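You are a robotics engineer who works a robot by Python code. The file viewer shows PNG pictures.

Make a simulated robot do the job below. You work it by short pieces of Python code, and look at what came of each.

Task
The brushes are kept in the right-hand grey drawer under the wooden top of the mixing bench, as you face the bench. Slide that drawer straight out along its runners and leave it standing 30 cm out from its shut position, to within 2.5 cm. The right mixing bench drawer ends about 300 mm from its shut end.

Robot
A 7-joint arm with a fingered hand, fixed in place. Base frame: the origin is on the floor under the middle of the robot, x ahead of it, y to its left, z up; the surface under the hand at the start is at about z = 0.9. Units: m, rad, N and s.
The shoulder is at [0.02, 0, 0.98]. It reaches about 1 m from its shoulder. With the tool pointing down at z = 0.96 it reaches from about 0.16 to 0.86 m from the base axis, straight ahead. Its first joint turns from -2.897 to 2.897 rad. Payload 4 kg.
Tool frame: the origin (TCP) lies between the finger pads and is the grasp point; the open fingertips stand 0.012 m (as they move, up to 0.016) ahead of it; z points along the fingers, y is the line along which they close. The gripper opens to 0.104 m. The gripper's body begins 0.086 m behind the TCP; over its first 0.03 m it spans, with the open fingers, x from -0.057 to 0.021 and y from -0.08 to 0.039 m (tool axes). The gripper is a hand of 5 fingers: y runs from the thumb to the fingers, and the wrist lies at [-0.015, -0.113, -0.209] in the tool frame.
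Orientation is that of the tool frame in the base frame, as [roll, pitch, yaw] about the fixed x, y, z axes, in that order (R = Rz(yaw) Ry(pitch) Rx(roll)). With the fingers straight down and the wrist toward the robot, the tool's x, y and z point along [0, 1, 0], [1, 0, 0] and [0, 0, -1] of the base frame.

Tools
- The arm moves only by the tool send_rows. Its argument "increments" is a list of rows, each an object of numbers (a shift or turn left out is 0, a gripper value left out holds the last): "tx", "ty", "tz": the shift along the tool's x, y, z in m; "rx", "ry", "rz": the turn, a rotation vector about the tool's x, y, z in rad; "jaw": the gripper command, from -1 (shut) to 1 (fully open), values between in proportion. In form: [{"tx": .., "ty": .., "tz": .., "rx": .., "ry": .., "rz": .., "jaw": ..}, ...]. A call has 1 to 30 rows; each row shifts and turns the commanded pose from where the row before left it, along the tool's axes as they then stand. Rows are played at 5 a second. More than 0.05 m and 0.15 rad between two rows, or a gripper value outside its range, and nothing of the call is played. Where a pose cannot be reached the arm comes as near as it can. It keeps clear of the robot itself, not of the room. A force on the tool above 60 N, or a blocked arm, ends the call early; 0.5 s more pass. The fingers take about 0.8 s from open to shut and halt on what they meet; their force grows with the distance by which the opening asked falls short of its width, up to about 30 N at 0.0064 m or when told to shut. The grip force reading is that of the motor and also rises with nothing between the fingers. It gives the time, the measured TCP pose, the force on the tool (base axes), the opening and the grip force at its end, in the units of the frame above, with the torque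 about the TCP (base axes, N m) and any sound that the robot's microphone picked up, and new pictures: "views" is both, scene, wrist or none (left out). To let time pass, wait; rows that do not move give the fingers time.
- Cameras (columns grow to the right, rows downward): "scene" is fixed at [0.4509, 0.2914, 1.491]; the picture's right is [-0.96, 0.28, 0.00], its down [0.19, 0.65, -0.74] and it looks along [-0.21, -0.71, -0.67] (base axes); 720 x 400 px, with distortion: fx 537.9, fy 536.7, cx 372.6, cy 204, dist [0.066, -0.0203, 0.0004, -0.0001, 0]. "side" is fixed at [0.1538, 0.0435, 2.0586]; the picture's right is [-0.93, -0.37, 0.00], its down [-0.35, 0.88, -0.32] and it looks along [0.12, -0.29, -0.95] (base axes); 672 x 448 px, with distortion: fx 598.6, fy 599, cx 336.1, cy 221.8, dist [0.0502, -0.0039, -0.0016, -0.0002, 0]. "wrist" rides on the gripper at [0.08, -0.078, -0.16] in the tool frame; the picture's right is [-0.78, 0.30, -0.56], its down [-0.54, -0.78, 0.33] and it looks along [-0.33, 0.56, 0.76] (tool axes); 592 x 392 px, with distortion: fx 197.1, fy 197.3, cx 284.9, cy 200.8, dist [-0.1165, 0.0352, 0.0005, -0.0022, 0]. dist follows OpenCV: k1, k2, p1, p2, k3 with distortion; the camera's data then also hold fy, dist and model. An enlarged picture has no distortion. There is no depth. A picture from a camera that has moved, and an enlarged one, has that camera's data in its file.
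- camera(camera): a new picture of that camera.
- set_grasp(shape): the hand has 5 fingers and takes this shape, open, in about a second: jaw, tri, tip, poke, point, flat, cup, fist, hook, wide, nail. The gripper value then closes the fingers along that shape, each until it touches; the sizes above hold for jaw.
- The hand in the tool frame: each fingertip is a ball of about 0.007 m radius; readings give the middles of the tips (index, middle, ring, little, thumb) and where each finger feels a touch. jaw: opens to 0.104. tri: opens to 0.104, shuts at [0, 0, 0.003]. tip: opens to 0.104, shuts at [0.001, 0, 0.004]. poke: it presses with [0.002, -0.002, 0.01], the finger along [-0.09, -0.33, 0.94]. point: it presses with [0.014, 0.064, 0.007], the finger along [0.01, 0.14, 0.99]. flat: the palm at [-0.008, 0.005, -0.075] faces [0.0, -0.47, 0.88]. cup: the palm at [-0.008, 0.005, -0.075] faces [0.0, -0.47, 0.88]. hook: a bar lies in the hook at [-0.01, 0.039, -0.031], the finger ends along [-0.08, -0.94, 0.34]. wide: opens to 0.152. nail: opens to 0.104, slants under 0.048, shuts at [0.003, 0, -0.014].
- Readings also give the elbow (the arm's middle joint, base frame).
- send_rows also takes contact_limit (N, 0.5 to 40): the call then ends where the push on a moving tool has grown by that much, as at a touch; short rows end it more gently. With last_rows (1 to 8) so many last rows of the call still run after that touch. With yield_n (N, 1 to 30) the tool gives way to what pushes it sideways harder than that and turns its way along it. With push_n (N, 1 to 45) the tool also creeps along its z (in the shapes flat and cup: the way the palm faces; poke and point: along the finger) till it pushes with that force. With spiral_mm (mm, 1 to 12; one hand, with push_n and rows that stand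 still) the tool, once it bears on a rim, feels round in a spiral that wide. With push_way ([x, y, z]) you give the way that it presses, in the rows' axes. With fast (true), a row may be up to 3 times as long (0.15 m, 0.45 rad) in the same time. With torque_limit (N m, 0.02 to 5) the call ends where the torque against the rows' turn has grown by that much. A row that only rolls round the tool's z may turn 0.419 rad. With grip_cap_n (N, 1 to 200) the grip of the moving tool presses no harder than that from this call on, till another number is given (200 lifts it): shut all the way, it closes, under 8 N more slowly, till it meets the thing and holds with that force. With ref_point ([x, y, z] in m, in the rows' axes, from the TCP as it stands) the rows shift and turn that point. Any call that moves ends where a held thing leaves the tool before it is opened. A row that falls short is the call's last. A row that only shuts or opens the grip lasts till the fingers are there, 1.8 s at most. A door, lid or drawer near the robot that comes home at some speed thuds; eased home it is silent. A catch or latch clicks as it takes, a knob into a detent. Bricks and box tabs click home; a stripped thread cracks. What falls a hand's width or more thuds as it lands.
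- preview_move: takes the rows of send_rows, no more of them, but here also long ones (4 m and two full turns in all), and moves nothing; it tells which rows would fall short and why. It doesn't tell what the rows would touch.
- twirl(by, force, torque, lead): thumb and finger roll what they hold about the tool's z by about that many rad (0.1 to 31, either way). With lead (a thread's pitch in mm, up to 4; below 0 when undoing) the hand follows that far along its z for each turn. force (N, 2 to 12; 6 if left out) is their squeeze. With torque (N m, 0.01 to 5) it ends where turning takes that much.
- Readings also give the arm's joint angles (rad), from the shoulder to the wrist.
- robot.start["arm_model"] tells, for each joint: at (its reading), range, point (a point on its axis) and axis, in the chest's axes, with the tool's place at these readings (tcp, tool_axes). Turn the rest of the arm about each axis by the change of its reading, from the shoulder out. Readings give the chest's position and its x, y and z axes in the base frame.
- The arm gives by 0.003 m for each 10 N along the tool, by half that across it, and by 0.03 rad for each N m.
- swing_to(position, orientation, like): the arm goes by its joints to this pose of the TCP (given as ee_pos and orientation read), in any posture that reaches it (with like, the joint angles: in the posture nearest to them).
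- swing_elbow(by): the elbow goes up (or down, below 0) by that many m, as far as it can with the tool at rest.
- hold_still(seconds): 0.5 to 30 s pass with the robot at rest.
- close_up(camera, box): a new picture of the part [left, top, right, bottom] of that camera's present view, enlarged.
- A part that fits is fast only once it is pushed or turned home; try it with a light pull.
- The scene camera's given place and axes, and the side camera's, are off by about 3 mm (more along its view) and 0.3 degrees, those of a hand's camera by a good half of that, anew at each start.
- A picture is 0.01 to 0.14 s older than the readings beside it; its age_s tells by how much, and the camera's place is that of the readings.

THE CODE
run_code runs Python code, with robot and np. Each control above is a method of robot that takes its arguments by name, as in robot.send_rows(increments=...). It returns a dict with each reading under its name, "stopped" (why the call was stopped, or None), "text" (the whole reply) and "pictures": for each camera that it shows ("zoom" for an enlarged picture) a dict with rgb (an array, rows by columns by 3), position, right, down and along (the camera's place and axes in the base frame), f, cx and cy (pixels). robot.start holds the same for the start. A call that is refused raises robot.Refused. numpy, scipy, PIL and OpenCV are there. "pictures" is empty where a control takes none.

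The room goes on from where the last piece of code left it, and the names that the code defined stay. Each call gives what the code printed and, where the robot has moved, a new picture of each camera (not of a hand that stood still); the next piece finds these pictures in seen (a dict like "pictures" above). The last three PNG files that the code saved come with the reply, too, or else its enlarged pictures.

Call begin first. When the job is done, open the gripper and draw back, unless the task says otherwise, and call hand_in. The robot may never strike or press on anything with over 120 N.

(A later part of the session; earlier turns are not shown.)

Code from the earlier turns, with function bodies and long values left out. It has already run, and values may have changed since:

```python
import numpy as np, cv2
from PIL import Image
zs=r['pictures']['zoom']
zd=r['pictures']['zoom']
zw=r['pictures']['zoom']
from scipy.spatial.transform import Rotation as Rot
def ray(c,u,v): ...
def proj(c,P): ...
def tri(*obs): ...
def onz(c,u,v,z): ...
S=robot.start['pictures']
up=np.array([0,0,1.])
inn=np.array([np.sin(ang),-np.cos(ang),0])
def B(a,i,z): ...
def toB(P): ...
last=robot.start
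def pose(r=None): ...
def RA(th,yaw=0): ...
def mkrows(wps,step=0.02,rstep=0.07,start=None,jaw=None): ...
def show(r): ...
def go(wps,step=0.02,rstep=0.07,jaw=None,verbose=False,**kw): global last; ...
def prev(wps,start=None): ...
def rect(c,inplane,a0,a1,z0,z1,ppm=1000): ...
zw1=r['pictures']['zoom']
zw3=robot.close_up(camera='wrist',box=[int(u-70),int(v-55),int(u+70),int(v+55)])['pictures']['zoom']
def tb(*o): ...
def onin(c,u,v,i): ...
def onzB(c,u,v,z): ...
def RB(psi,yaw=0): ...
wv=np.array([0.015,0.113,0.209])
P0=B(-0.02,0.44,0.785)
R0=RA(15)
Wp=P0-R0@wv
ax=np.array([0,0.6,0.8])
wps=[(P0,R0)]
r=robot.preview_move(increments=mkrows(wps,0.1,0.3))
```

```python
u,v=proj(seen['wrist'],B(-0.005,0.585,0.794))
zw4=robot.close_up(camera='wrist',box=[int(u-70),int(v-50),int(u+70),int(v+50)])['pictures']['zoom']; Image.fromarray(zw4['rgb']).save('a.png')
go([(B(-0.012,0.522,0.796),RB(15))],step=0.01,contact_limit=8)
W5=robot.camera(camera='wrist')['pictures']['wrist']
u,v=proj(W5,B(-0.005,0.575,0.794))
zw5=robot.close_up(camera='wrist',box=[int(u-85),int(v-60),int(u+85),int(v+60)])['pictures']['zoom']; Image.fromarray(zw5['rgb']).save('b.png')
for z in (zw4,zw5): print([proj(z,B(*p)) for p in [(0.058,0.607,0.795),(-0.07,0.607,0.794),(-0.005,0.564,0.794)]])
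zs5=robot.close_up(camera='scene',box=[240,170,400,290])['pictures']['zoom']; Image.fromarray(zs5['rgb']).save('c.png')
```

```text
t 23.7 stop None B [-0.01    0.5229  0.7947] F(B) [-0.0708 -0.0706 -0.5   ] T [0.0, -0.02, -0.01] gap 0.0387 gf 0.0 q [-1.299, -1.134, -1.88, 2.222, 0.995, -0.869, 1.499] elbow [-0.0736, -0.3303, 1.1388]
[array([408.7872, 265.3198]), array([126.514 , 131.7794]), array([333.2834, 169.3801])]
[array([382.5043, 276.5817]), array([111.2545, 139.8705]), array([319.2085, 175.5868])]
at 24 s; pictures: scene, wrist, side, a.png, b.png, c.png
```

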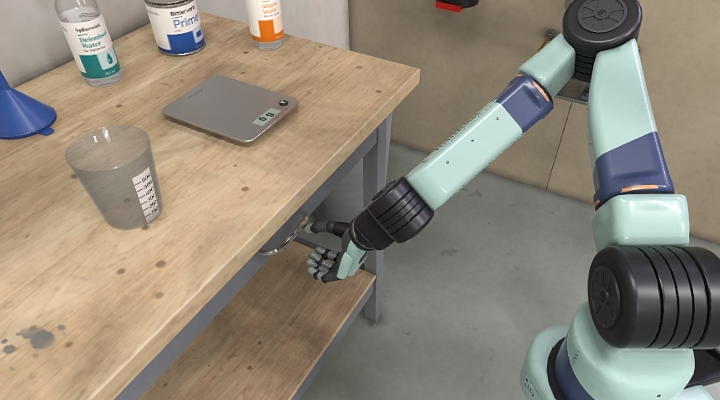

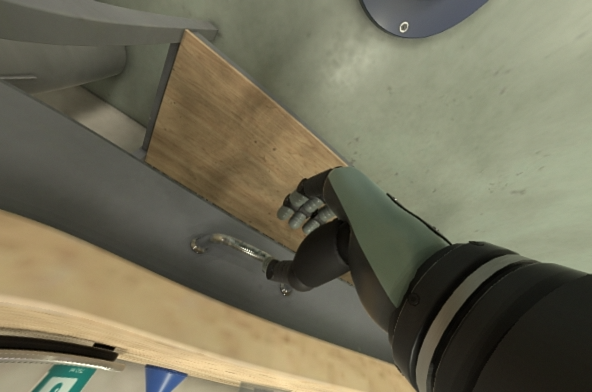

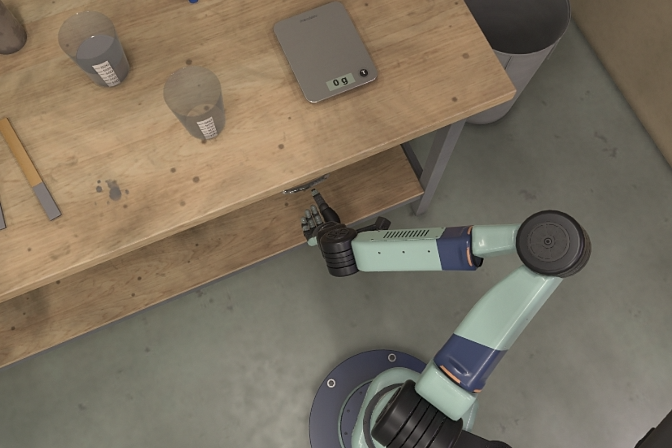

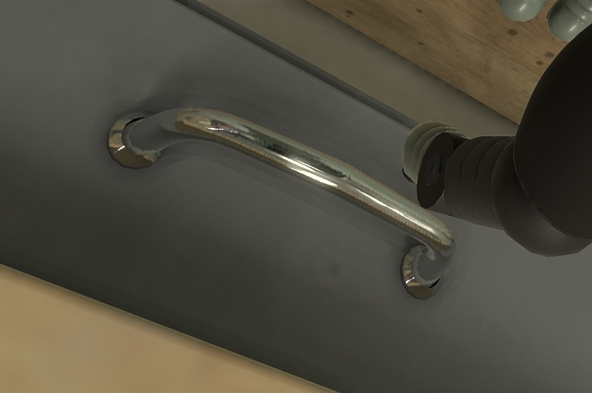

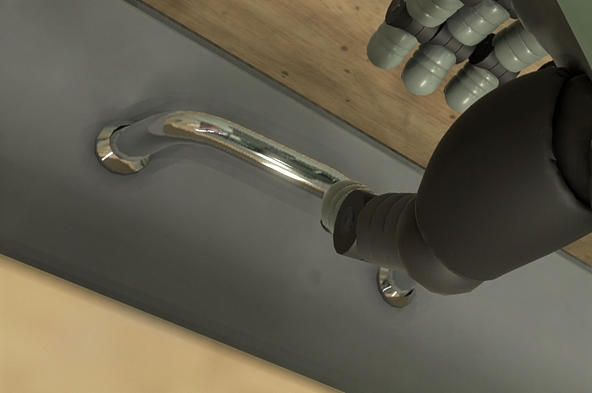

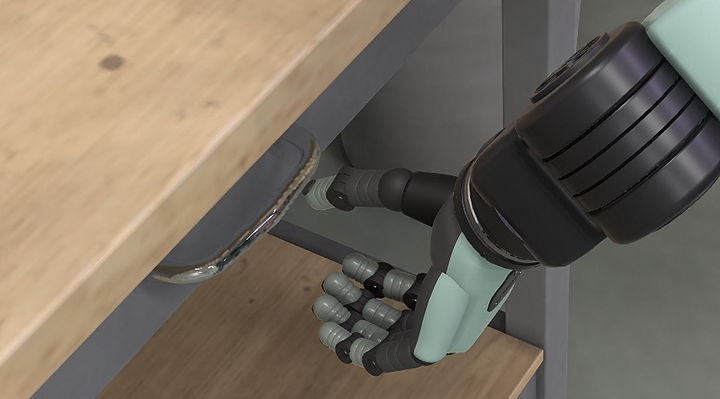

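```python
print('roseL',tb((zw1,199,134),(zw3,201,87),(zw4,421,272),(zw5,397,285)))
print('roseR',tb((zw3,443,277),(zw4,134,141),(zw5,122,148)))
print('dot',tb((zw1,290,166),(zw3,299,128),(zw4,335,269),(zw5,315,277)))
print('mid',tb((zw3,312,224),(zw4,343,181),(zd,325,262),(zw,270,203)))
for i in (0.603,0.607,0.611):
    print(i,onin(zw4,421,272,i),onin(zw4,134,141,i),onin(zw5,397,285,i),onin(zw5,122,148,i))
for z in (0.792,0.795,0.798):
    print(z,[onzB(zw4,*p,z) for p in [(200,122),(270,146),(343,181),(430,228)]],[onzB(zw5,*p,z) for p in [(190,125),(260,153),(320,181)]])
# reference: edges for the pull direction
print([onzB(zw5,*p,0.857) for p in [(0,255),(345,392)]],[onzB(zw4,*p,0.857) for p in [(0,265),(335,392)]])
print(toB(W5['position']))
```

```text
roseL (array([0.0579, 0.5959, 0.8002]), [0.0012, 0.0019, 0.0002, 0.0012])
roseR (array([-0.0669,  0.597 ,  0.7994]), [0.0016, 0.0008, 0.001])
dot (array([0.0198, 0.5959, 0.8124]), [0.0009, 0.002, 0.0009, 0.0006])
mid (array([-0.0035,  0.562 ,  0.7966]), [0.002, 0.0027, 0.003, 0.0029])
0.603 [0.0622 0.603  0.7971] [-0.0665  0.603   0.7976] [0.0635 0.603  0.7976] [-0.0657  0.603   0.7971]
0.607 [0.0645 0.607  0.7954] [-0.0661  0.607   0.7959] [0.0663 0.607  0.7955] [-0.0652  0.607   0.795 ]
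0.611 [0.0669 0.611  0.7937] [-0.0656  0.611   0.7942] [0.0692 0.611  0.7934] [-0.0648  0.611   0.7928]
0.792 [array([-0.0525,  0.5799,  0.792 ]), array([-0.0275,  0.5731,  0.792 ]), array([0.0034, 0.5725, 0.792 ]), array([0.0463, 0.5755, 0.792 ])] [array([-0.0523,  0.5773,  0.792 ]), array([-0.0262,  0.5722,  0.792 ]), array([-0.0013,  0.5698,  0.792 ])]
0.795 [array([-0.0535,  0.5738,  0.795 ]), array([-0.0291,  0.5672,  0.795 ]), array([0.001 , 0.5666, 0.795 ]), array([0.0428, 0.5696, 0.795 ])] [array([-0.0532,  0.5725,  0.795 ]), array([-0.0279,  0.5675,  0.795 ]), array([-0.0035,  0.5652,  0.795 ])]
0.798 [array([-0.0546,  0.5677,  0.798 ]), array([-0.0308,  0.5613,  0.798 ]), array([-0.0014,  0.5607,  0.798 ]), array([0.0393, 0.5636, 0.798 ])] [array([-0.0542,  0.5678,  0.798 ]), array([-0.0295,  0.5629,  0.798 ]), array([-0.0058,  0.5606,  0.798 ])]
[array([-0.0831,  0.5607,  0.857 ]), array([0.0191, 0.56  , 0.857 ])] [array([-0.0844,  0.5647,  0.857 ]), array([0.0194, 0.5663, 0.857 ])]
[-0.0903  0.3879  0.911 ]
at 24 s; pictures: none, as the robot has not moved
```

```python
go([(B(-0.011,0.540,0.800),RB(15)),(B(-0.011,0.566,0.796),RB(15))],step=0.006,contact_limit=5)
print(last['text'])
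Image.fromarray(robot.close_up(camera='wrist',box=[190,160,370,300])['pictures']['zoom']['rgb']).save('b.png')
Image.fromarray(robot.close_up(camera='scene',box=[230,170,390,290])['pictures']['zoom']['rgb']).save('c.png')
```

```text
t 25.9 stop None B [-0.0093  0.5677  0.7982] F(B) [0.3537 0.0701 0.6   ] T [0.0, 0.0, 0.02] gap 0.0387 gf 0.0 q [-1.367, -1.147, -1.895, 2.091, 1.061, -0.838, 1.419] elbow [-0.0477, -0.3379, 1.1393]
time_s: 25.9
ee_pos: [0.3941, -0.4087, 0.7982]
orientation: [-1.834, 0.003, -2.359]
contact_force: [0.3, 0.2, 0.6]
ft_torque: [0.0, 0.0, 0.02]
finger_gap: 0.0387
gripper_force: 0.0
shape: jaw
fingertips: [[0.0064, 0.0271, 0.004], [-0.0111, 0.0261, 0.0037], [-0.0283, 0.0266, 0.0001], [-0.0437, 0.0294, -0.0122], [-0.0002, -0.0272, 0.0029]]
joint angles: [-1.367, -1.147, -1.895, 2.091, 1.061, -0.838, 1.419]
elbow: [-0.0477, -0.3379, 1.1393]
joints allow a turn about the tool's z of: [1.222, -5.76]
chest position: [0.001, -0.0008, 0.9806]
chest axes: [[1.0, 0.0, 0.0], [0.0, 1.0, 0.0], [0.0, 0.0, 1.0]]
at 26 s; pictures: scene, wrist, side, b.png, c.png
```

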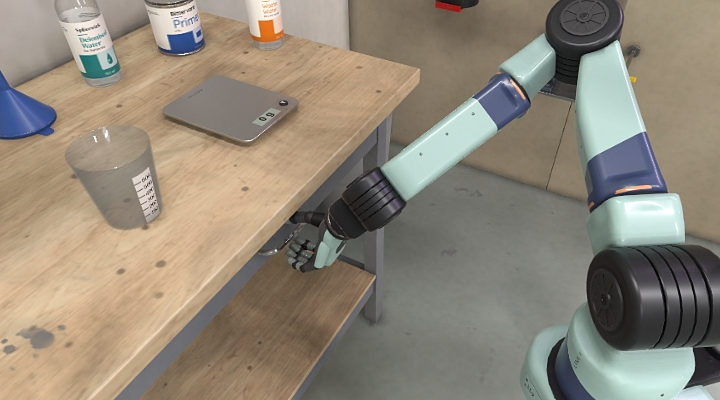

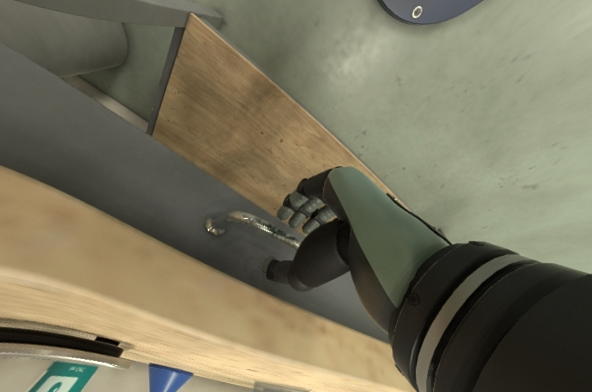

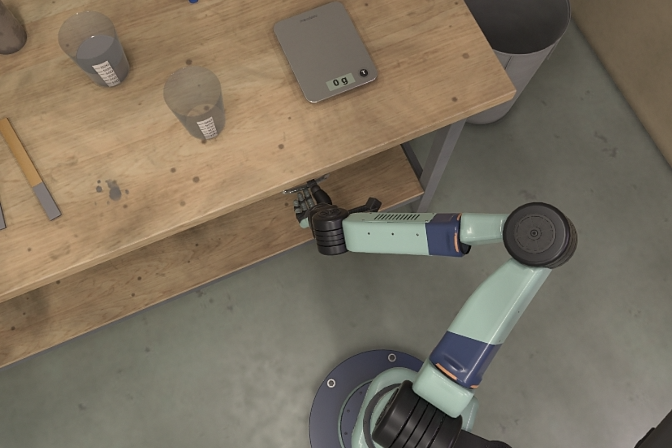

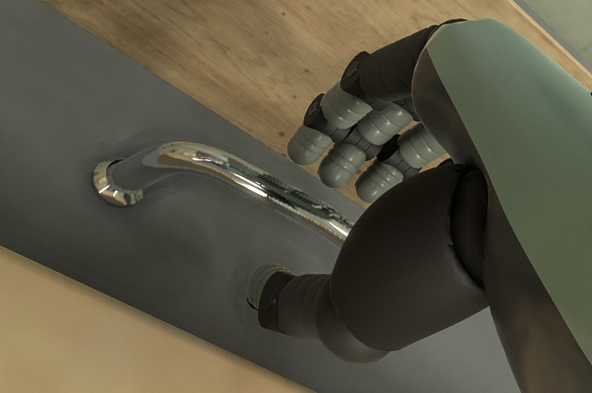

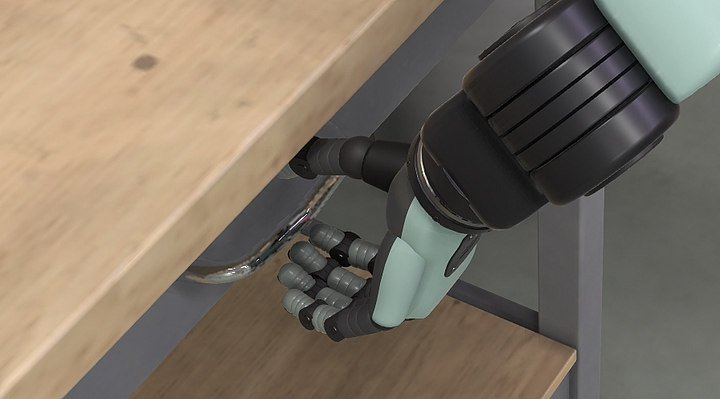

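```python
last=robot.send_rows(increments=[dict(jaw=-0.55),dict(jaw=-0.7),dict(jaw=-1),dict(),dict(),dict()]); show(last); print(last['text'])
Image.fromarray(robot.close_up(camera='wrist',box=[190,160,370,300])['pictures']['zoom']['rgb']).save('b.png')
Image.fromarray(robot.close_up(camera='scene',box=[230,170,390,290])['pictures']['zoom']['rgb']).save('c.png')
Pg1=pose()[0]
```

```text
t 28.4 stop None B [-0.0095  0.5699  0.7997] F(B) [1.8535 8.6235 0.3   ] T [-0.11, 0.08, 0.09] gap 0.0078 gf 29.4 q [-1.372, -1.147, -1.897, 2.082, 1.063, -0.836, 1.412] elbow [-0.0473, -0.34, 1.1392]
time_s: 28.4
ee_pos: [0.3955, -0.4104, 0.7997]
orientation: [-1.833, 0.0, -2.354]
contact_force: [7.4, -4.8, 0.3]
mean force: [3.45, -2.23, 1.26]
ft_torque: [-0.11, 0.08, 0.09]
finger_gap: 0.0078
gripper_force: 29.4
shape: jaw
fingertips: [[0.0075, 0.0074, 0.0022], [-0.0106, 0.0082, 0.0014], [-0.0272, 0.012, 0.0003], [-0.0433, 0.0095, -0.012], [0.0013, -0.0054, -0.0003]]
touch: [[0.0079, 0.0063, -0.0031], [-0.0112, 0.0052, -0.002], [-0.0268, 0.0072, -0.0028], [-0.0412, 0.0058, -0.009], [0.0012, -0.0026, -0.0047]]
joint angles: [-1.372, -1.147, -1.897, 2.082, 1.063, -0.836, 1.412]
elbow: [-0.0473, -0.34, 1.1392]
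joints allow a turn about the tool's z of: [1.222, -5.76]
chest position: [0.0011, -0.0009, 0.9806]
chest axes: [[1.0, 0.0, -0.0002], [0.0, 1.0, 0.0001], [0.0002, -0.0001, 1.0]]
at 28 s; pictures: scene, wrist, side, b.png, c.png
```

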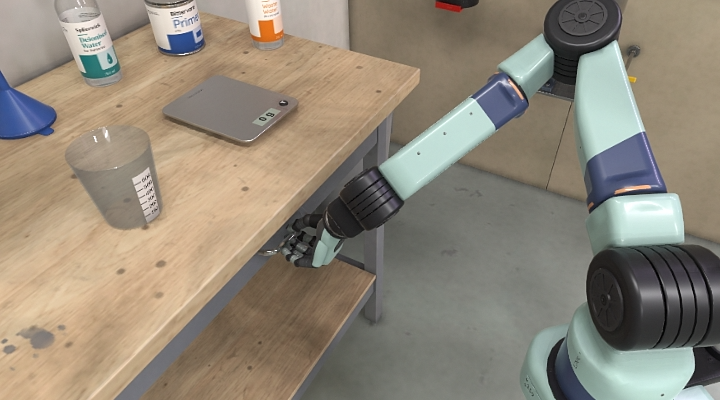

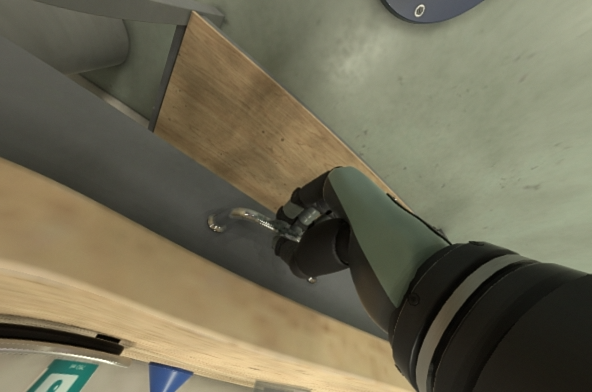

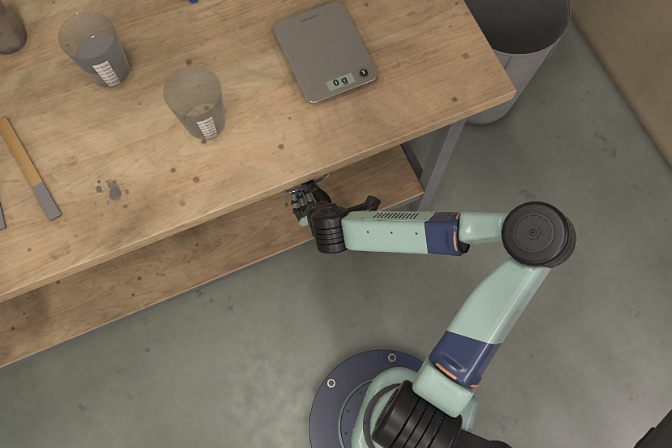

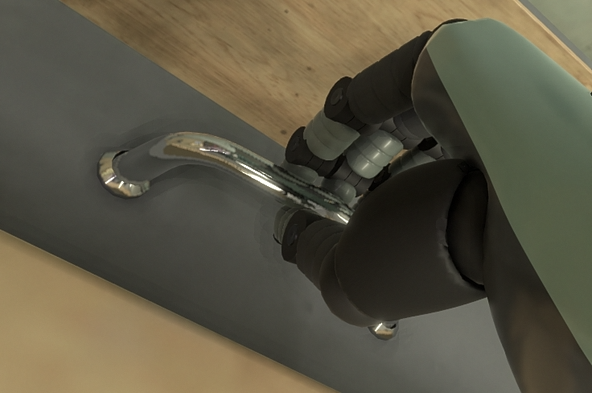

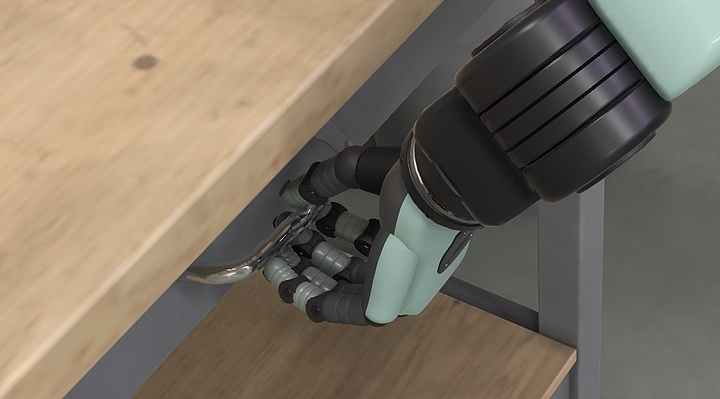

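```python
def rel(d,step,**kw):
    p,R=pose(); return go([(p+d,R)],step=step,**kw)
rel(-inn*0.02,0.003,contact_limit=22); print(last['text'])
Image.fromarray(robot.close_up(camera='wrist',box=[190,160,370,300])['pictures']['zoom']['rgb']).save('b.png')
Image.fromarray(robot.close_up(camera='scene',box=[230,170,390,290])['pictures']['zoom']['rgb']).save('c.png')
```

```text
t 30.4 stop None B [-0.01    0.5498  0.7991] F(B) [2.6268 6.0058 0.9   ] T [-0.04, 0.08, 0.14] gap 0.0072 gf 30.1 q [-1.339, -1.136, -1.887, 2.145, 1.038, -0.85, 1.445] elbow [-0.06, -0.3353, 1.1381]
time_s: 30.4
ee_pos: [0.381, -0.3965, 0.7991]
orientation: [-1.833, -0.003, -2.352]
contact_force: [6.1, -2.4, 0.9]
ft_torque: [-0.04, 0.08, 0.14]
finger_gap: 0.0072
gripper_force: 30.1
shape: jaw
fingertips: [[0.0075, 0.0074, 0.0022], [-0.0106, 0.0082, 0.0014], [-0.0272, 0.012, 0.0003], [-0.0418, 0.0088, -0.0125], [0.0007, -0.0045, -0.0007]]
touch: [[0.0071, 0.007, -0.0028], [-0.0108, 0.0054, -0.0024], [-0.0265, 0.007, -0.0036], [-0.043, 0.0065, -0.0079], [0.0006, -0.002, -0.005]]
joint angles: [-1.339, -1.136, -1.887, 2.145, 1.038, -0.85, 1.445]
elbow: [-0.06, -0.3353, 1.1381]
joints allow a turn about the tool's z of: [1.222, -2.269]
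chest position: [0.0011, -0.0008, 0.9806]
chest axes: [[1.0, 0.0, -0.0001], [0.0, 1.0, 0.0], [0.0001, 0.0, 1.0]]
at 30 s; pictures: scene, wrist, side, b.png, c.png
```

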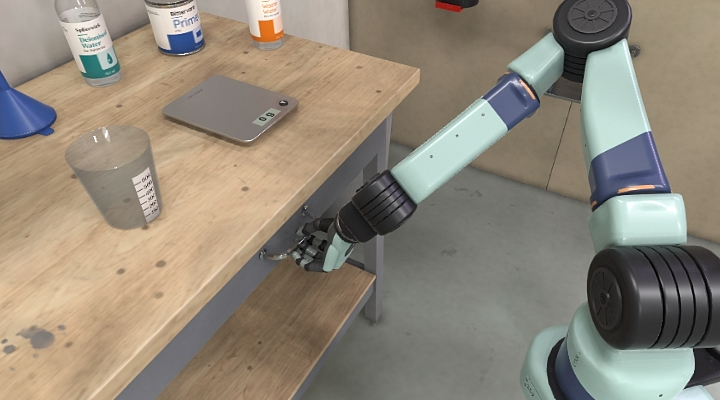

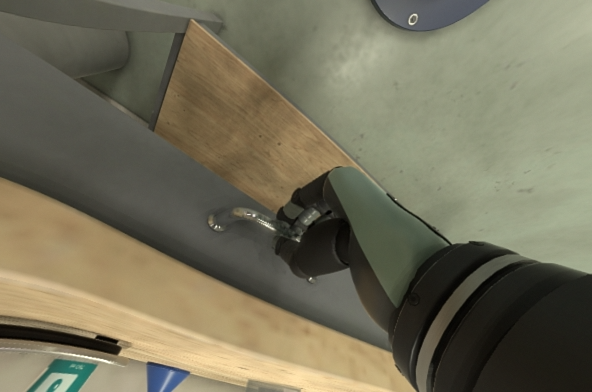

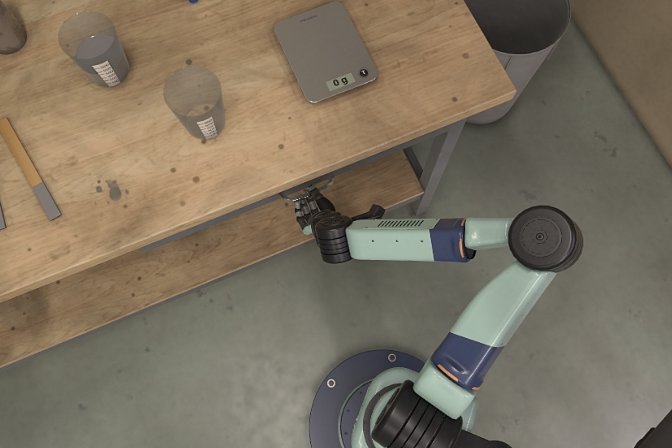

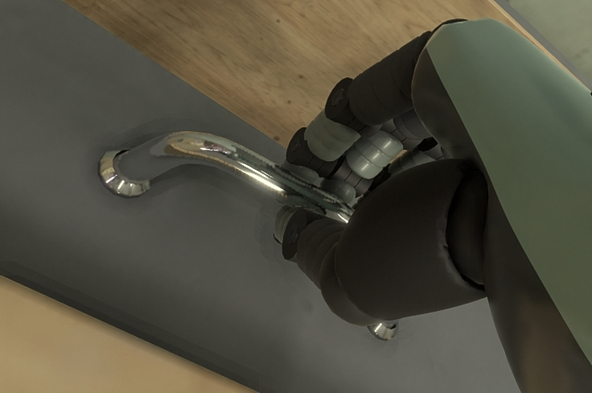

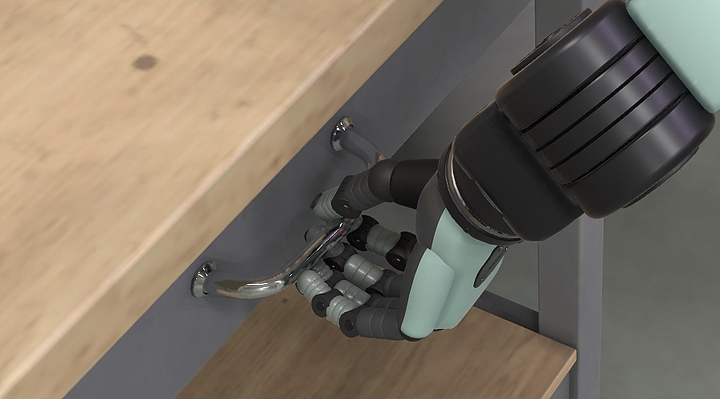

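```python
p,R=pose(); prev([(p-inn*0.12,R)])
for k in range(3):
    rel(-inn*0.04,0.005,contact_limit=15)
    if last['stopped'] or abs(toB(np.array(last['contact_force']))[0])>10: break
print(last['text'])
print('out',(Pg1-pose()[0])@inn)
```

```text
every row is in reach
fingertips at the last pose, as now bent (base frame): [[0.289, -0.314, 0.791], [0.301, -0.301, 0.791], [0.311, -0.288, 0.787], [0.313, -0.269, 0.794], [0.294, -0.311, 0.803]]
t 32.6 stop None B [-0.0089  0.5092  0.7997] F(B) [1.2131 6.2911 2.6   ] T [-0.05, 0.12, 0.19] gap 0.0057 gf 30.2 q [-1.274, -1.121, -1.866, 2.264, 0.986, -0.876, 1.513] elbow [-0.0788, -0.3287, 1.1445]
t 34.8 stop None B [-0.01    0.4679  0.7985] F(B) [1.7768 5.1588 2.5   ] T [-0.07, 0.11, 0.27] gap 0.0054 gf 30.0 q [-1.21, -1.108, -1.847, 2.382, 0.937, -0.904, 1.576] elbow [-0.0985, -0.3184, 1.1503]
t 37.0 stop None B [-0.0113  0.4283  0.7992] F(B) [1.9878 4.522  0.5   ] T [-0.13, 0.15, 0.21] gap 0.0053 gf 29.8 q [-1.148, -1.098, -1.829, 2.492, 0.894, -0.939, 1.632] elbow [-0.1162, -0.3107, 1.1556]
time_s: 37.0
ee_pos: [0.2943, -0.3114, 0.7992]
orientation: [-1.835, -0.005, -2.349]
contact_force: [4.6, -1.8, 0.5]
ft_torque: [-0.13, 0.15, 0.21]
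finger_gap: 0.0053
gripper_force: 29.8
shape: jaw
fingertips: [[0.0073, 0.0079, 0.0016], [-0.0112, 0.0062, 0.0026], [-0.0273, 0.0109, 0.0004], [-0.0427, 0.0089, -0.0121], [-0.0001, -0.0035, 0.0005]]
touch: [[0.007, 0.0077, -0.0044], [-0.0113, 0.0058, -0.0029], [-0.0283, 0.0069, -0.0023], [-0.0438, 0.0065, -0.0079], [0.001, -0.0019, -0.0051]]
joint angles: [-1.148, -1.098, -1.829, 2.492, 0.894, -0.939, 1.632]
elbow: [-0.1162, -0.3107, 1.1556]
joints allow a turn about the tool's z of: [1.222, -1.571]
chest position: [0.0011, -0.0009, 0.9806]
chest axes: [[1.0, 0.0, -0.0001], [0.0, 1.0, 0.0001], [0.0001, -0.0001, 1.0]]
out 0.14155984688741088
at 37 s; pictures: scene, wrist, side
```

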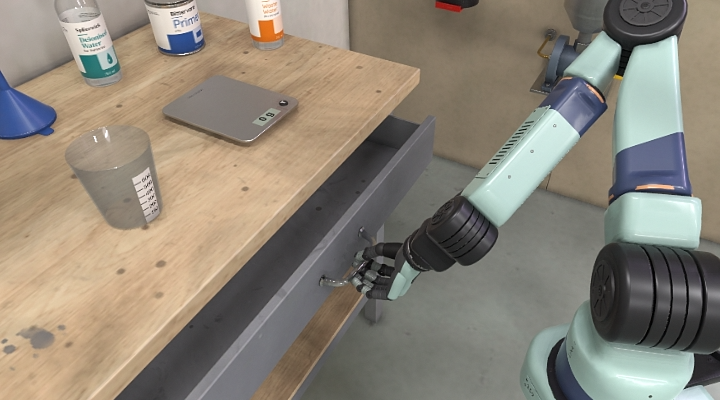

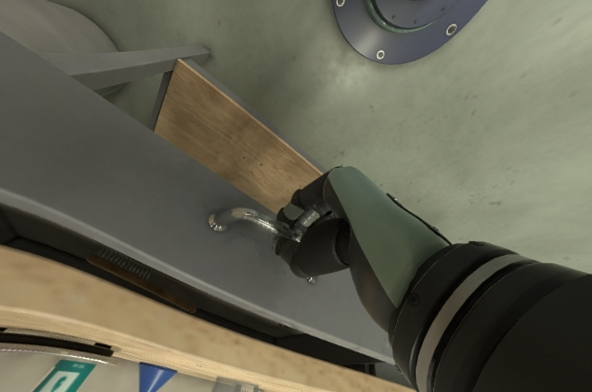

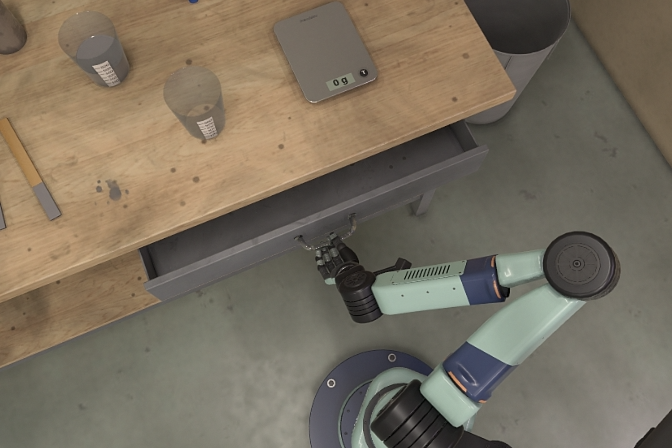

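```python
p,R=pose(); Pa=p.copy()
bo=np.array([0,0.001,-0.0065])
bar=p+R@bo; print(toB(bar))
Image.fromarray(robot.close_up(camera='side',box=[250,180,400,280])['pictures']['zoom']['rgb']).save('a.png')
for psi in (50,55,60):
    w=[(bar-RB(s)@bo,RB(s)) for s in np.linspace(15,psi,4)[1:]]
    Pe=w[-1][0]-inn*0.16
    w+=[(Pe,RB(psi)),(Pe-RB(psi)[:,2]*0.04,RB(psi)),(Pe-RB(psi)[:,2]*0.04+up*0.1,RB(psi))]
    print(psi); prev(w)
Image.fromarray(robot.close_up(camera='scene',box=[290,200,450,320])['pictures']['zoom']['rgb']).save('c.png')
```

```text
[-0.0114  0.4218  0.7999]
50
every row is in reach
fingertips at the last pose, as now bent (base frame): [[0.154, -0.178, 0.92], [0.168, -0.167, 0.92], [0.175, -0.151, 0.919], [0.182, -0.136, 0.929], [0.164, -0.179, 0.928]]
55
every row is in reach
fingertips at the last pose, as now bent (base frame): [[0.155, -0.18, 0.922], [0.169, -0.168, 0.921], [0.177, -0.153, 0.921], [0.184, -0.138, 0.932], [0.166, -0.18, 0.93]]
60
every row is in reach
fingertips at the last pose, as now bent (base frame): [[0.157, -0.181, 0.924], [0.171, -0.17, 0.924], [0.178, -0.154, 0.924], [0.186, -0.14, 0.935], [0.168, -0.182, 0.931]]
at 37 s; pictures: scene, wrist, side, a.png, c.png
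```

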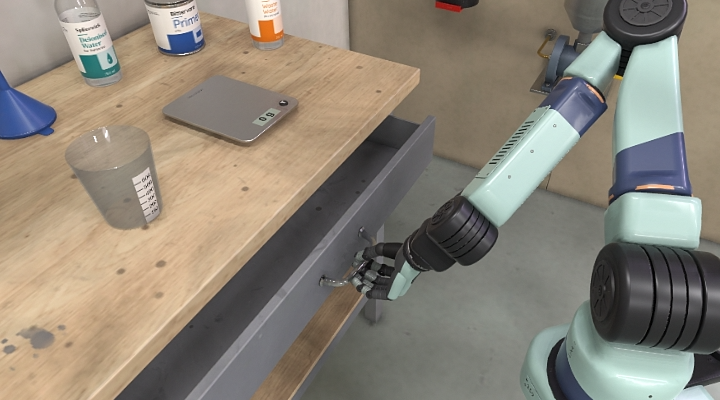

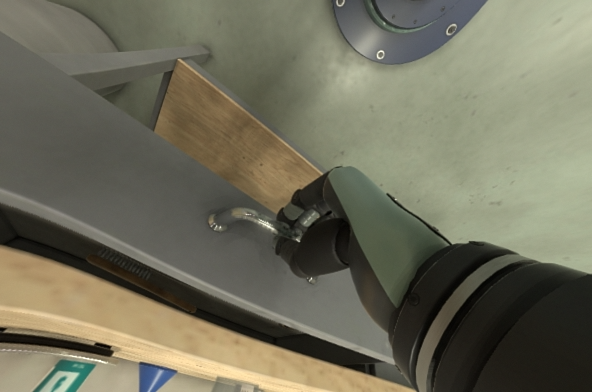

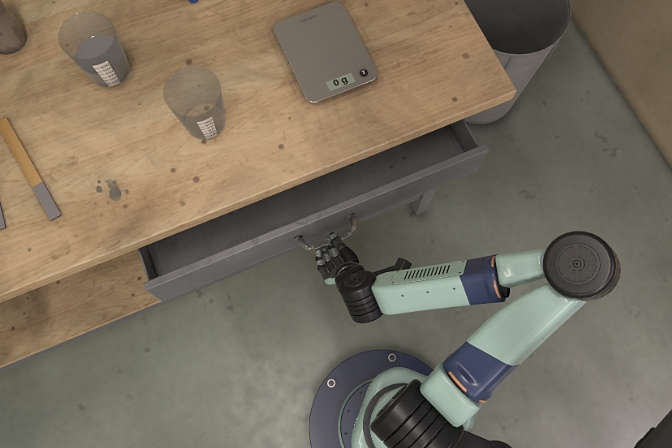

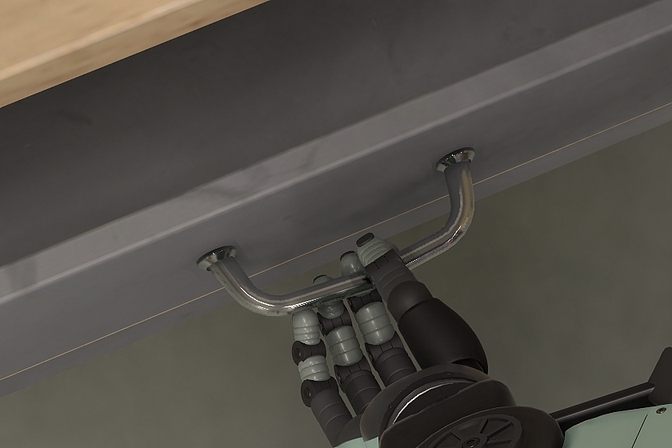

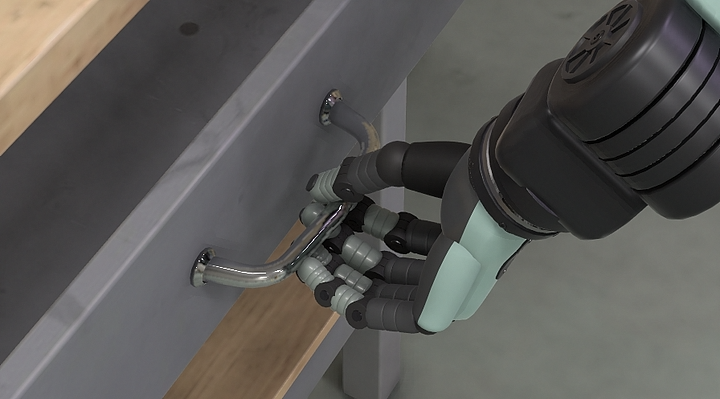

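```python
last=robot.send_rows(increments=[dict(jaw=-0.5),dict(),dict(),dict()]); show(last)
bo=np.array([0,0.0,-0.005])
w=[(bar-RB(s)@bo,RB(s)) for s in np.linspace(15,55,5)[1:]]
go(w,step=0.005,rstep=0.05,contact_limit=6); print(last['text'])
Image.fromarray(robot.close_up(camera='wrist',box=[190,160,370,300])['pictures']['zoom']['rgb']).save('b.png')
Image.fromarray(robot.close_up(camera='scene',box=[290,200,450,320])['pictures']['zoom']['rgb']).save('c.png')
```

```text
t 39.3 stop None B [-0.0111  0.4288  0.7993] F(B) [-0.8478  0.4257  0.7   ] T [-0.02, 0.0, -0.01] gap 0.027 gf 0.2 q [-1.15, -1.094, -1.831, 2.491, 0.895, -0.935, 1.623] elbow [-0.1173, -0.3075, 1.1538]
t 43.2 stop None B [-0.0109  0.4226  0.7955] F(B) [-0.847  0.85   0.2  ] T [-0.02, 0.0, -0.01] gap 0.0271 gf 0.1 q [-1.293, -1.04, -1.735, 2.077, 2.023, -1.208, 0.894] elbow [-0.073, -0.3128, 1.1737]
time_s: 43.2
ee_pos: [0.2906, -0.307, 0.7955]
orientation: [-2.532, 0.01, -2.377]
contact_force: [0.0, -1.2, 0.2]
ft_torque: [-0.02, 0.0, -0.01]
finger_gap: 0.0271
gripper_force: 0.1
shape: jaw
fingertips: [[0.0062, 0.0194, 0.0039], [-0.011, 0.0198, 0.0041], [-0.0272, 0.021, 0.0004], [-0.0433, 0.0223, -0.0123], [-0.0003, -0.0211, 0.0032]]
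joint angles: [-1.293, -1.04, -1.735, 2.077, 2.023, -1.208, 0.894]
elbow: [-0.073, -0.3128, 1.1737]
joints allow a turn about the tool's z of: [2.967, -5.585]
chest position: [0.001, -0.0008, 0.9806]
chest axes: [[1.0, 0.0, 0.0], [0.0, 1.0, 0.0], [0.0, 0.0, 1.0]]
at 43 s; pictures: scene, wrist, side, b.png, c.png
```

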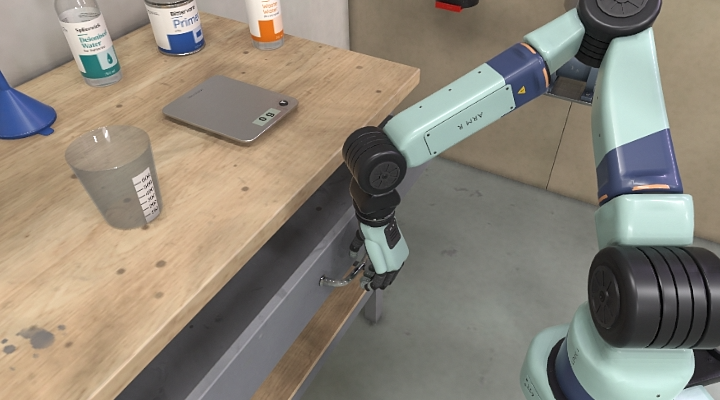

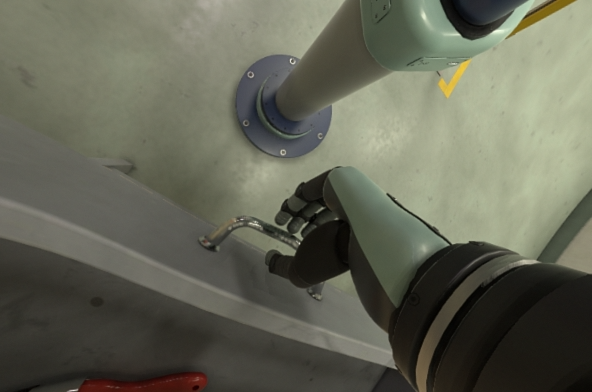

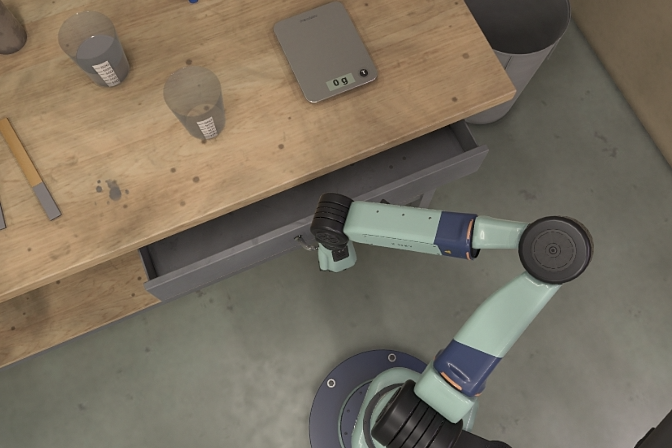

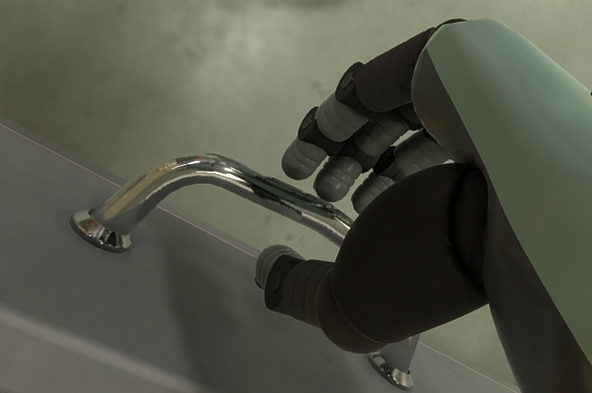

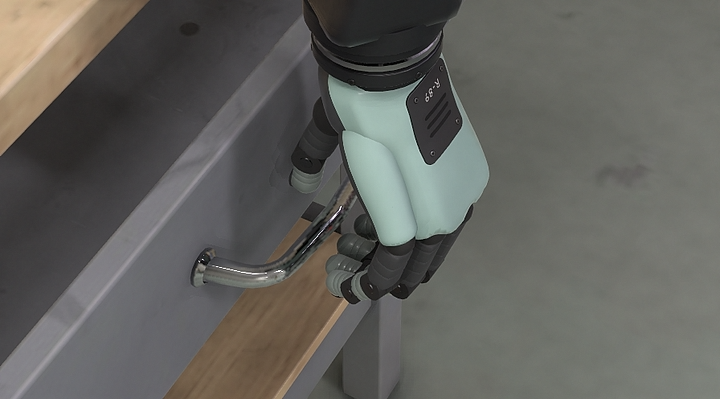

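```python
out1=(Pg1-Pa)@inn
P_before=pose()[0]
last=robot.send_rows(increments=[dict(jaw=-0.7),dict(jaw=-1),dict(),dict(),dict()]); show(last); print(last['text'])
Pg2=pose()[0]
Image.fromarray(robot.close_up(camera='scene',box=[290,200,450,320])['pictures']['zoom']['rgb']).save('a.png')
if last['gripper_force']>20:
  for k in range(3):
    rel(-inn*0.04,0.005,contact_limit=15)
    if last['stopped'] or abs(toB(np.array(last['contact_force']))[0])>10: break
print(last['text'])
print('out',out1+(Pg2-pose()[0])@inn)
```

```text
t 45.3 stop None B [-0.0097  0.4242  0.7922] F(B) [ 1.4915  3.7451 -1.9   ] T [-0.06, 0.04, 0.16] gap 0.0056 gf 30.2 q [-1.3, -1.044, -1.744, 2.075, 2.014, -1.204, 0.894] elbow [-0.0681, -0.315, 1.1697]
time_s: 45.3
ee_pos: [0.2926, -0.3073, 0.7922]
orientation: [-2.533, 0.007, -2.369]
contact_force: [3.7, -1.6, -1.9]
mean force: [2.13, -1.45, -0.59]
ft_torque: [-0.06, 0.04, 0.16]
finger_gap: 0.0056
gripper_force: 30.2
shape: jaw
fingertips: [[0.0055, 0.0055, 0.0023], [-0.0104, 0.0062, 0.0014], [-0.0278, 0.0091, 0.0005], [-0.0429, 0.0102, -0.0138], [0.0011, -0.0024, 0.0005]]
touch: [[0.0066, 0.0074, -0.0046], [-0.0091, 0.0065, -0.0041], [-0.0285, 0.0066, -0.0042], [-0.0419, 0.0068, -0.0116], [0.0013, -0.0009, -0.0063]]
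joint angles: [-1.3, -1.044, -1.744, 2.075, 2.014, -1.204, 0.894]
elbow: [-0.0681, -0.315, 1.1697]
joints allow a turn about the tool's z of: [2.967, -5.585]
chest position: [0.0012, -0.0009, 0.9806]
chest axes: [[1.0, 0.0, -0.0002], [0.0, 1.0, 0.0001], [0.0002, -0.0001, 1.0]]
t 47.4 stop None B [-0.01    0.3842  0.7922] F(B) [ 4.3944  5.932  -1.2   ] T [-0.06, 0.11, 0.12] gap 0.0011 gf 30.1 q [-1.223, -1.011, -1.705, 2.194, 2.018, -1.169, 0.937] elbow [-0.09, -0.3025, 1.181]
t 49.8 stop None B [-0.0108  0.3467  0.7924] F(B) [-0.7666  6.436  -4.4   ] T [-0.04, 0.02, 0.19] gap 0.0014 gf 30.1 q [-1.147, -0.977, -1.66, 2.306, 2.023, -1.14, 0.974] elbow [-0.1104, -0.2863, 1.1882]
t 51.9 stop None B [-0.011   0.3058  0.7924] F(B) [ 3.4032  5.2267 -8.7   ] T [-0.12, 0.05, 0.24] gap 0.0013 gf 30.0 q [-1.056, -0.948, -1.602, 2.419, 2.033, -1.112, 0.998] elbow [-0.1311, -0.268, 1.2027]
time_s: 51.9
ee_pos: [0.2081, -0.2244, 0.7924]
orientation: [-2.53, 0.007, -2.368]
contact_force: [6.1, -1.3, -8.7]
ft_torque: [-0.12, 0.05, 0.24]
finger_gap: 0.0013
gripper_force: 30.0
shape: jaw
fingertips: [[0.0054, 0.005, 0.0031], [-0.0117, 0.0048, 0.0026], [-0.0278, 0.0081, 0.0004], [-0.044, 0.0096, -0.0121], [0.0, -0.0043, 0.0008]]
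touch: [[0.0058, 0.006, -0.0045], [-0.0124, 0.0057, -0.0038], [-0.0279, 0.0062, -0.0041], [-0.043, 0.0063, -0.01], [0.0006, -0.0021, -0.0063]]
joint angles: [-1.056, -0.948, -1.602, 2.419, 2.033, -1.112, 0.998]
elbow: [-0.1311, -0.268, 1.2027]
joints allow a turn about the tool's z of: [1.571, -1.571]
chest position: [0.0012, -0.0009, 0.9806]
chest axes: [[1.0, 0.0, -0.0002], [0.0, 1.0, 0.0001], [0.0002, -0.0001, 1.0]]
out 0.2599273671571229
at 52 s; pictures: scene, wrist, side, a.png
```

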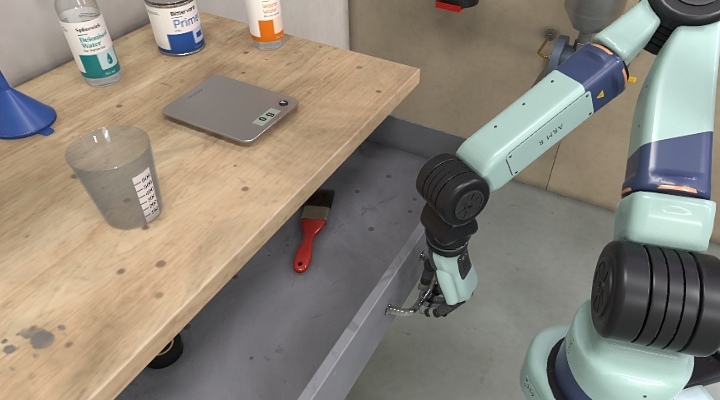

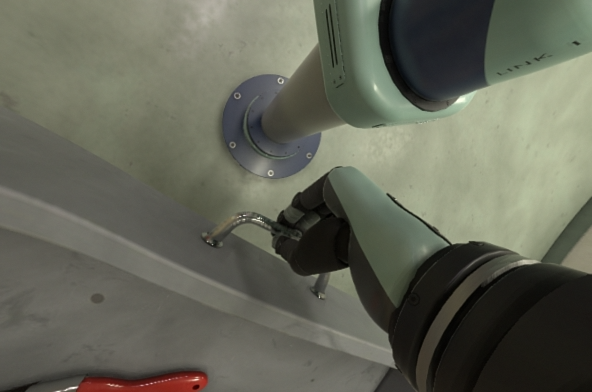

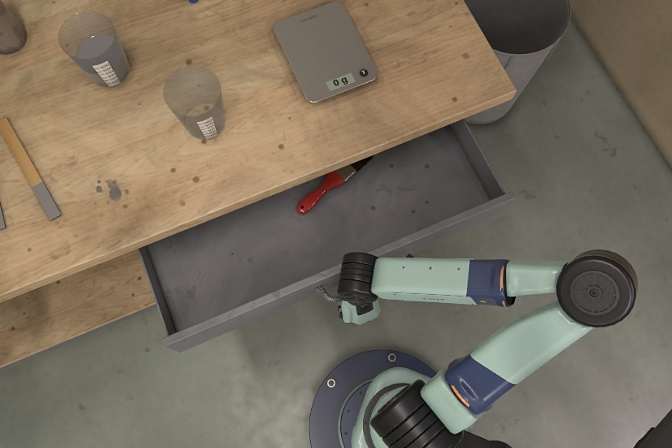

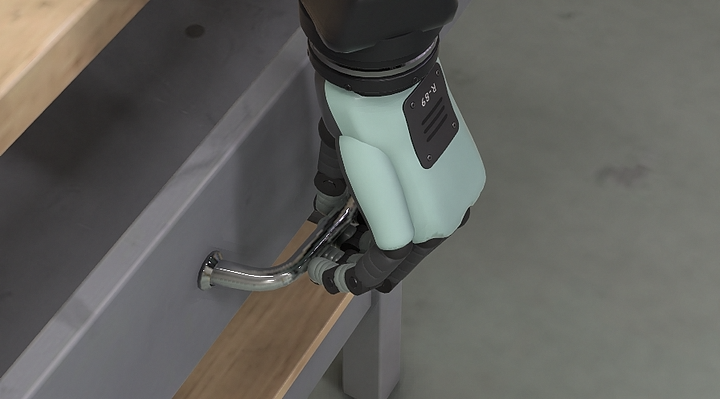

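```python
def zoomat(cam,P,hw,hh):
    u,v=proj(S[cam],P); return robot.close_up(camera=cam,box=[int(u-hw),int(v-hh),int(u+hw),int(v+hh)])['pictures']['zoom']
za=zoomat('scene',B(0.03,0.33,0.8),72,40); zb=zoomat('side',B(0.03,0.33,0.8),60,40)
Image.fromarray(za['rgb']).save('a.png'); Image.fromarray(zb['rgb']).save('b.png')
print(onzB(zs,283,236,0.799), onzB(zd,325,262,0.799))
print(proj(za,B(0.059,0.338,0.799)),proj(zb,B(0.059,0.338,0.799)))
```

```text
[0.0207 0.563  0.799 ] [-0.0015  0.5636  0.799 ]
[299.36   257.3871] [259.7166 238.1657]
at 52 s; pictures: a.png, b.png
```

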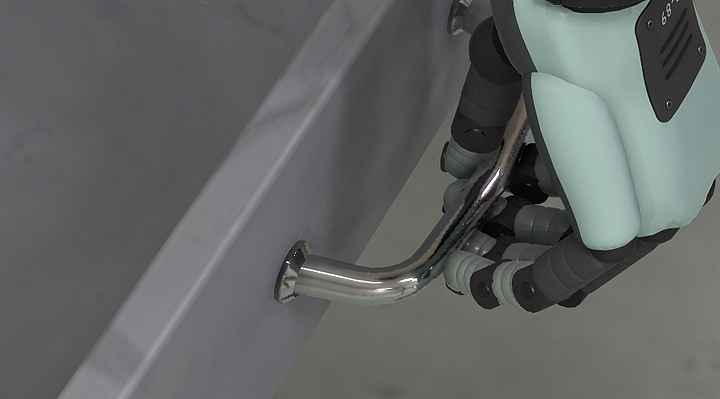

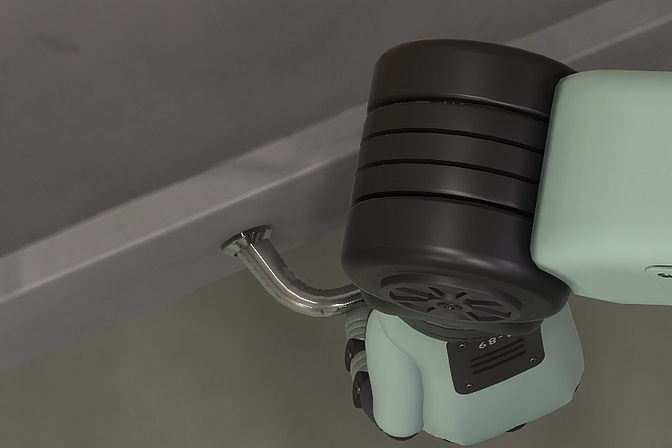

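```python
print('roseL now',tb((za,290,271),(zb,246,240)),onzB(za,290,271,0.799),onzB(zb,246,240,0.799))
print('bar corner now',onzB(zb,305,303,0.799),'start',onzB(zd,210,295,0.799))
rel(-inn*0.039-up*0.0015,0.004,contact_limit=10); print(last['text'])
print('out',out1+(Pg2-pose()[0])@inn)
```

```text
roseL now (array([0.0639, 0.3393, 0.7971]), [0.0005, 0.0005]) [0.0651 0.3381 0.799 ] [0.0641 0.3394 0.799 ]
bar corner now [0.053  0.3081 0.799 ] start [0.0464 0.5688 0.799 ]
t 54.5 stop None B [-0.0101  0.2672  0.7918] F(B) [-2.1815  6.0142 -1.3   ] T [0.0, -0.01, 0.3] gap 0.0014 gf 30.0 q [-0.967, -0.935, -1.531, 2.524, 2.039, -1.098, 1.031] elbow [-0.1539, -0.2526, 1.2075]
time_s: 54.5
ee_pos: [0.1814, -0.1964, 0.7918]
orientation: [-2.53, 0.007, -2.368]
contact_force: [2.7, -5.8, -1.3]
ft_torque: [0.0, -0.01, 0.3]
finger_gap: 0.0014
gripper_force: 30.0
shape: jaw
fingertips: [[0.0054, 0.005, 0.0031], [-0.0124, 0.0031, 0.0032], [-0.0281, 0.0067, 0.0008], [-0.0431, 0.0089, -0.012], [0.0015, -0.0038, 0.0009]]
touch: [[0.0049, 0.0048, -0.0049], [-0.0124, 0.0052, -0.0034], [-0.0282, 0.0049, -0.0042], [-0.0435, 0.0056, -0.0097], [0.0022, -0.0018, -0.0062]]
joint angles: [-0.967, -0.935, -1.531, 2.524, 2.039, -1.098, 1.031]
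elbow: [-0.1539, -0.2526, 1.2075]
joints allow a turn about the tool's z of: [1.222, -1.047]
chest position: [0.0011, -0.0009, 0.9806]
chest axes: [[1.0, 0.0, -0.0001], [0.0, 1.0, 0.0002], [0.0001, -0.0002, 1.0]]
out 0.29860765355053054
at 55 s; pictures: scene, wrist, side
```

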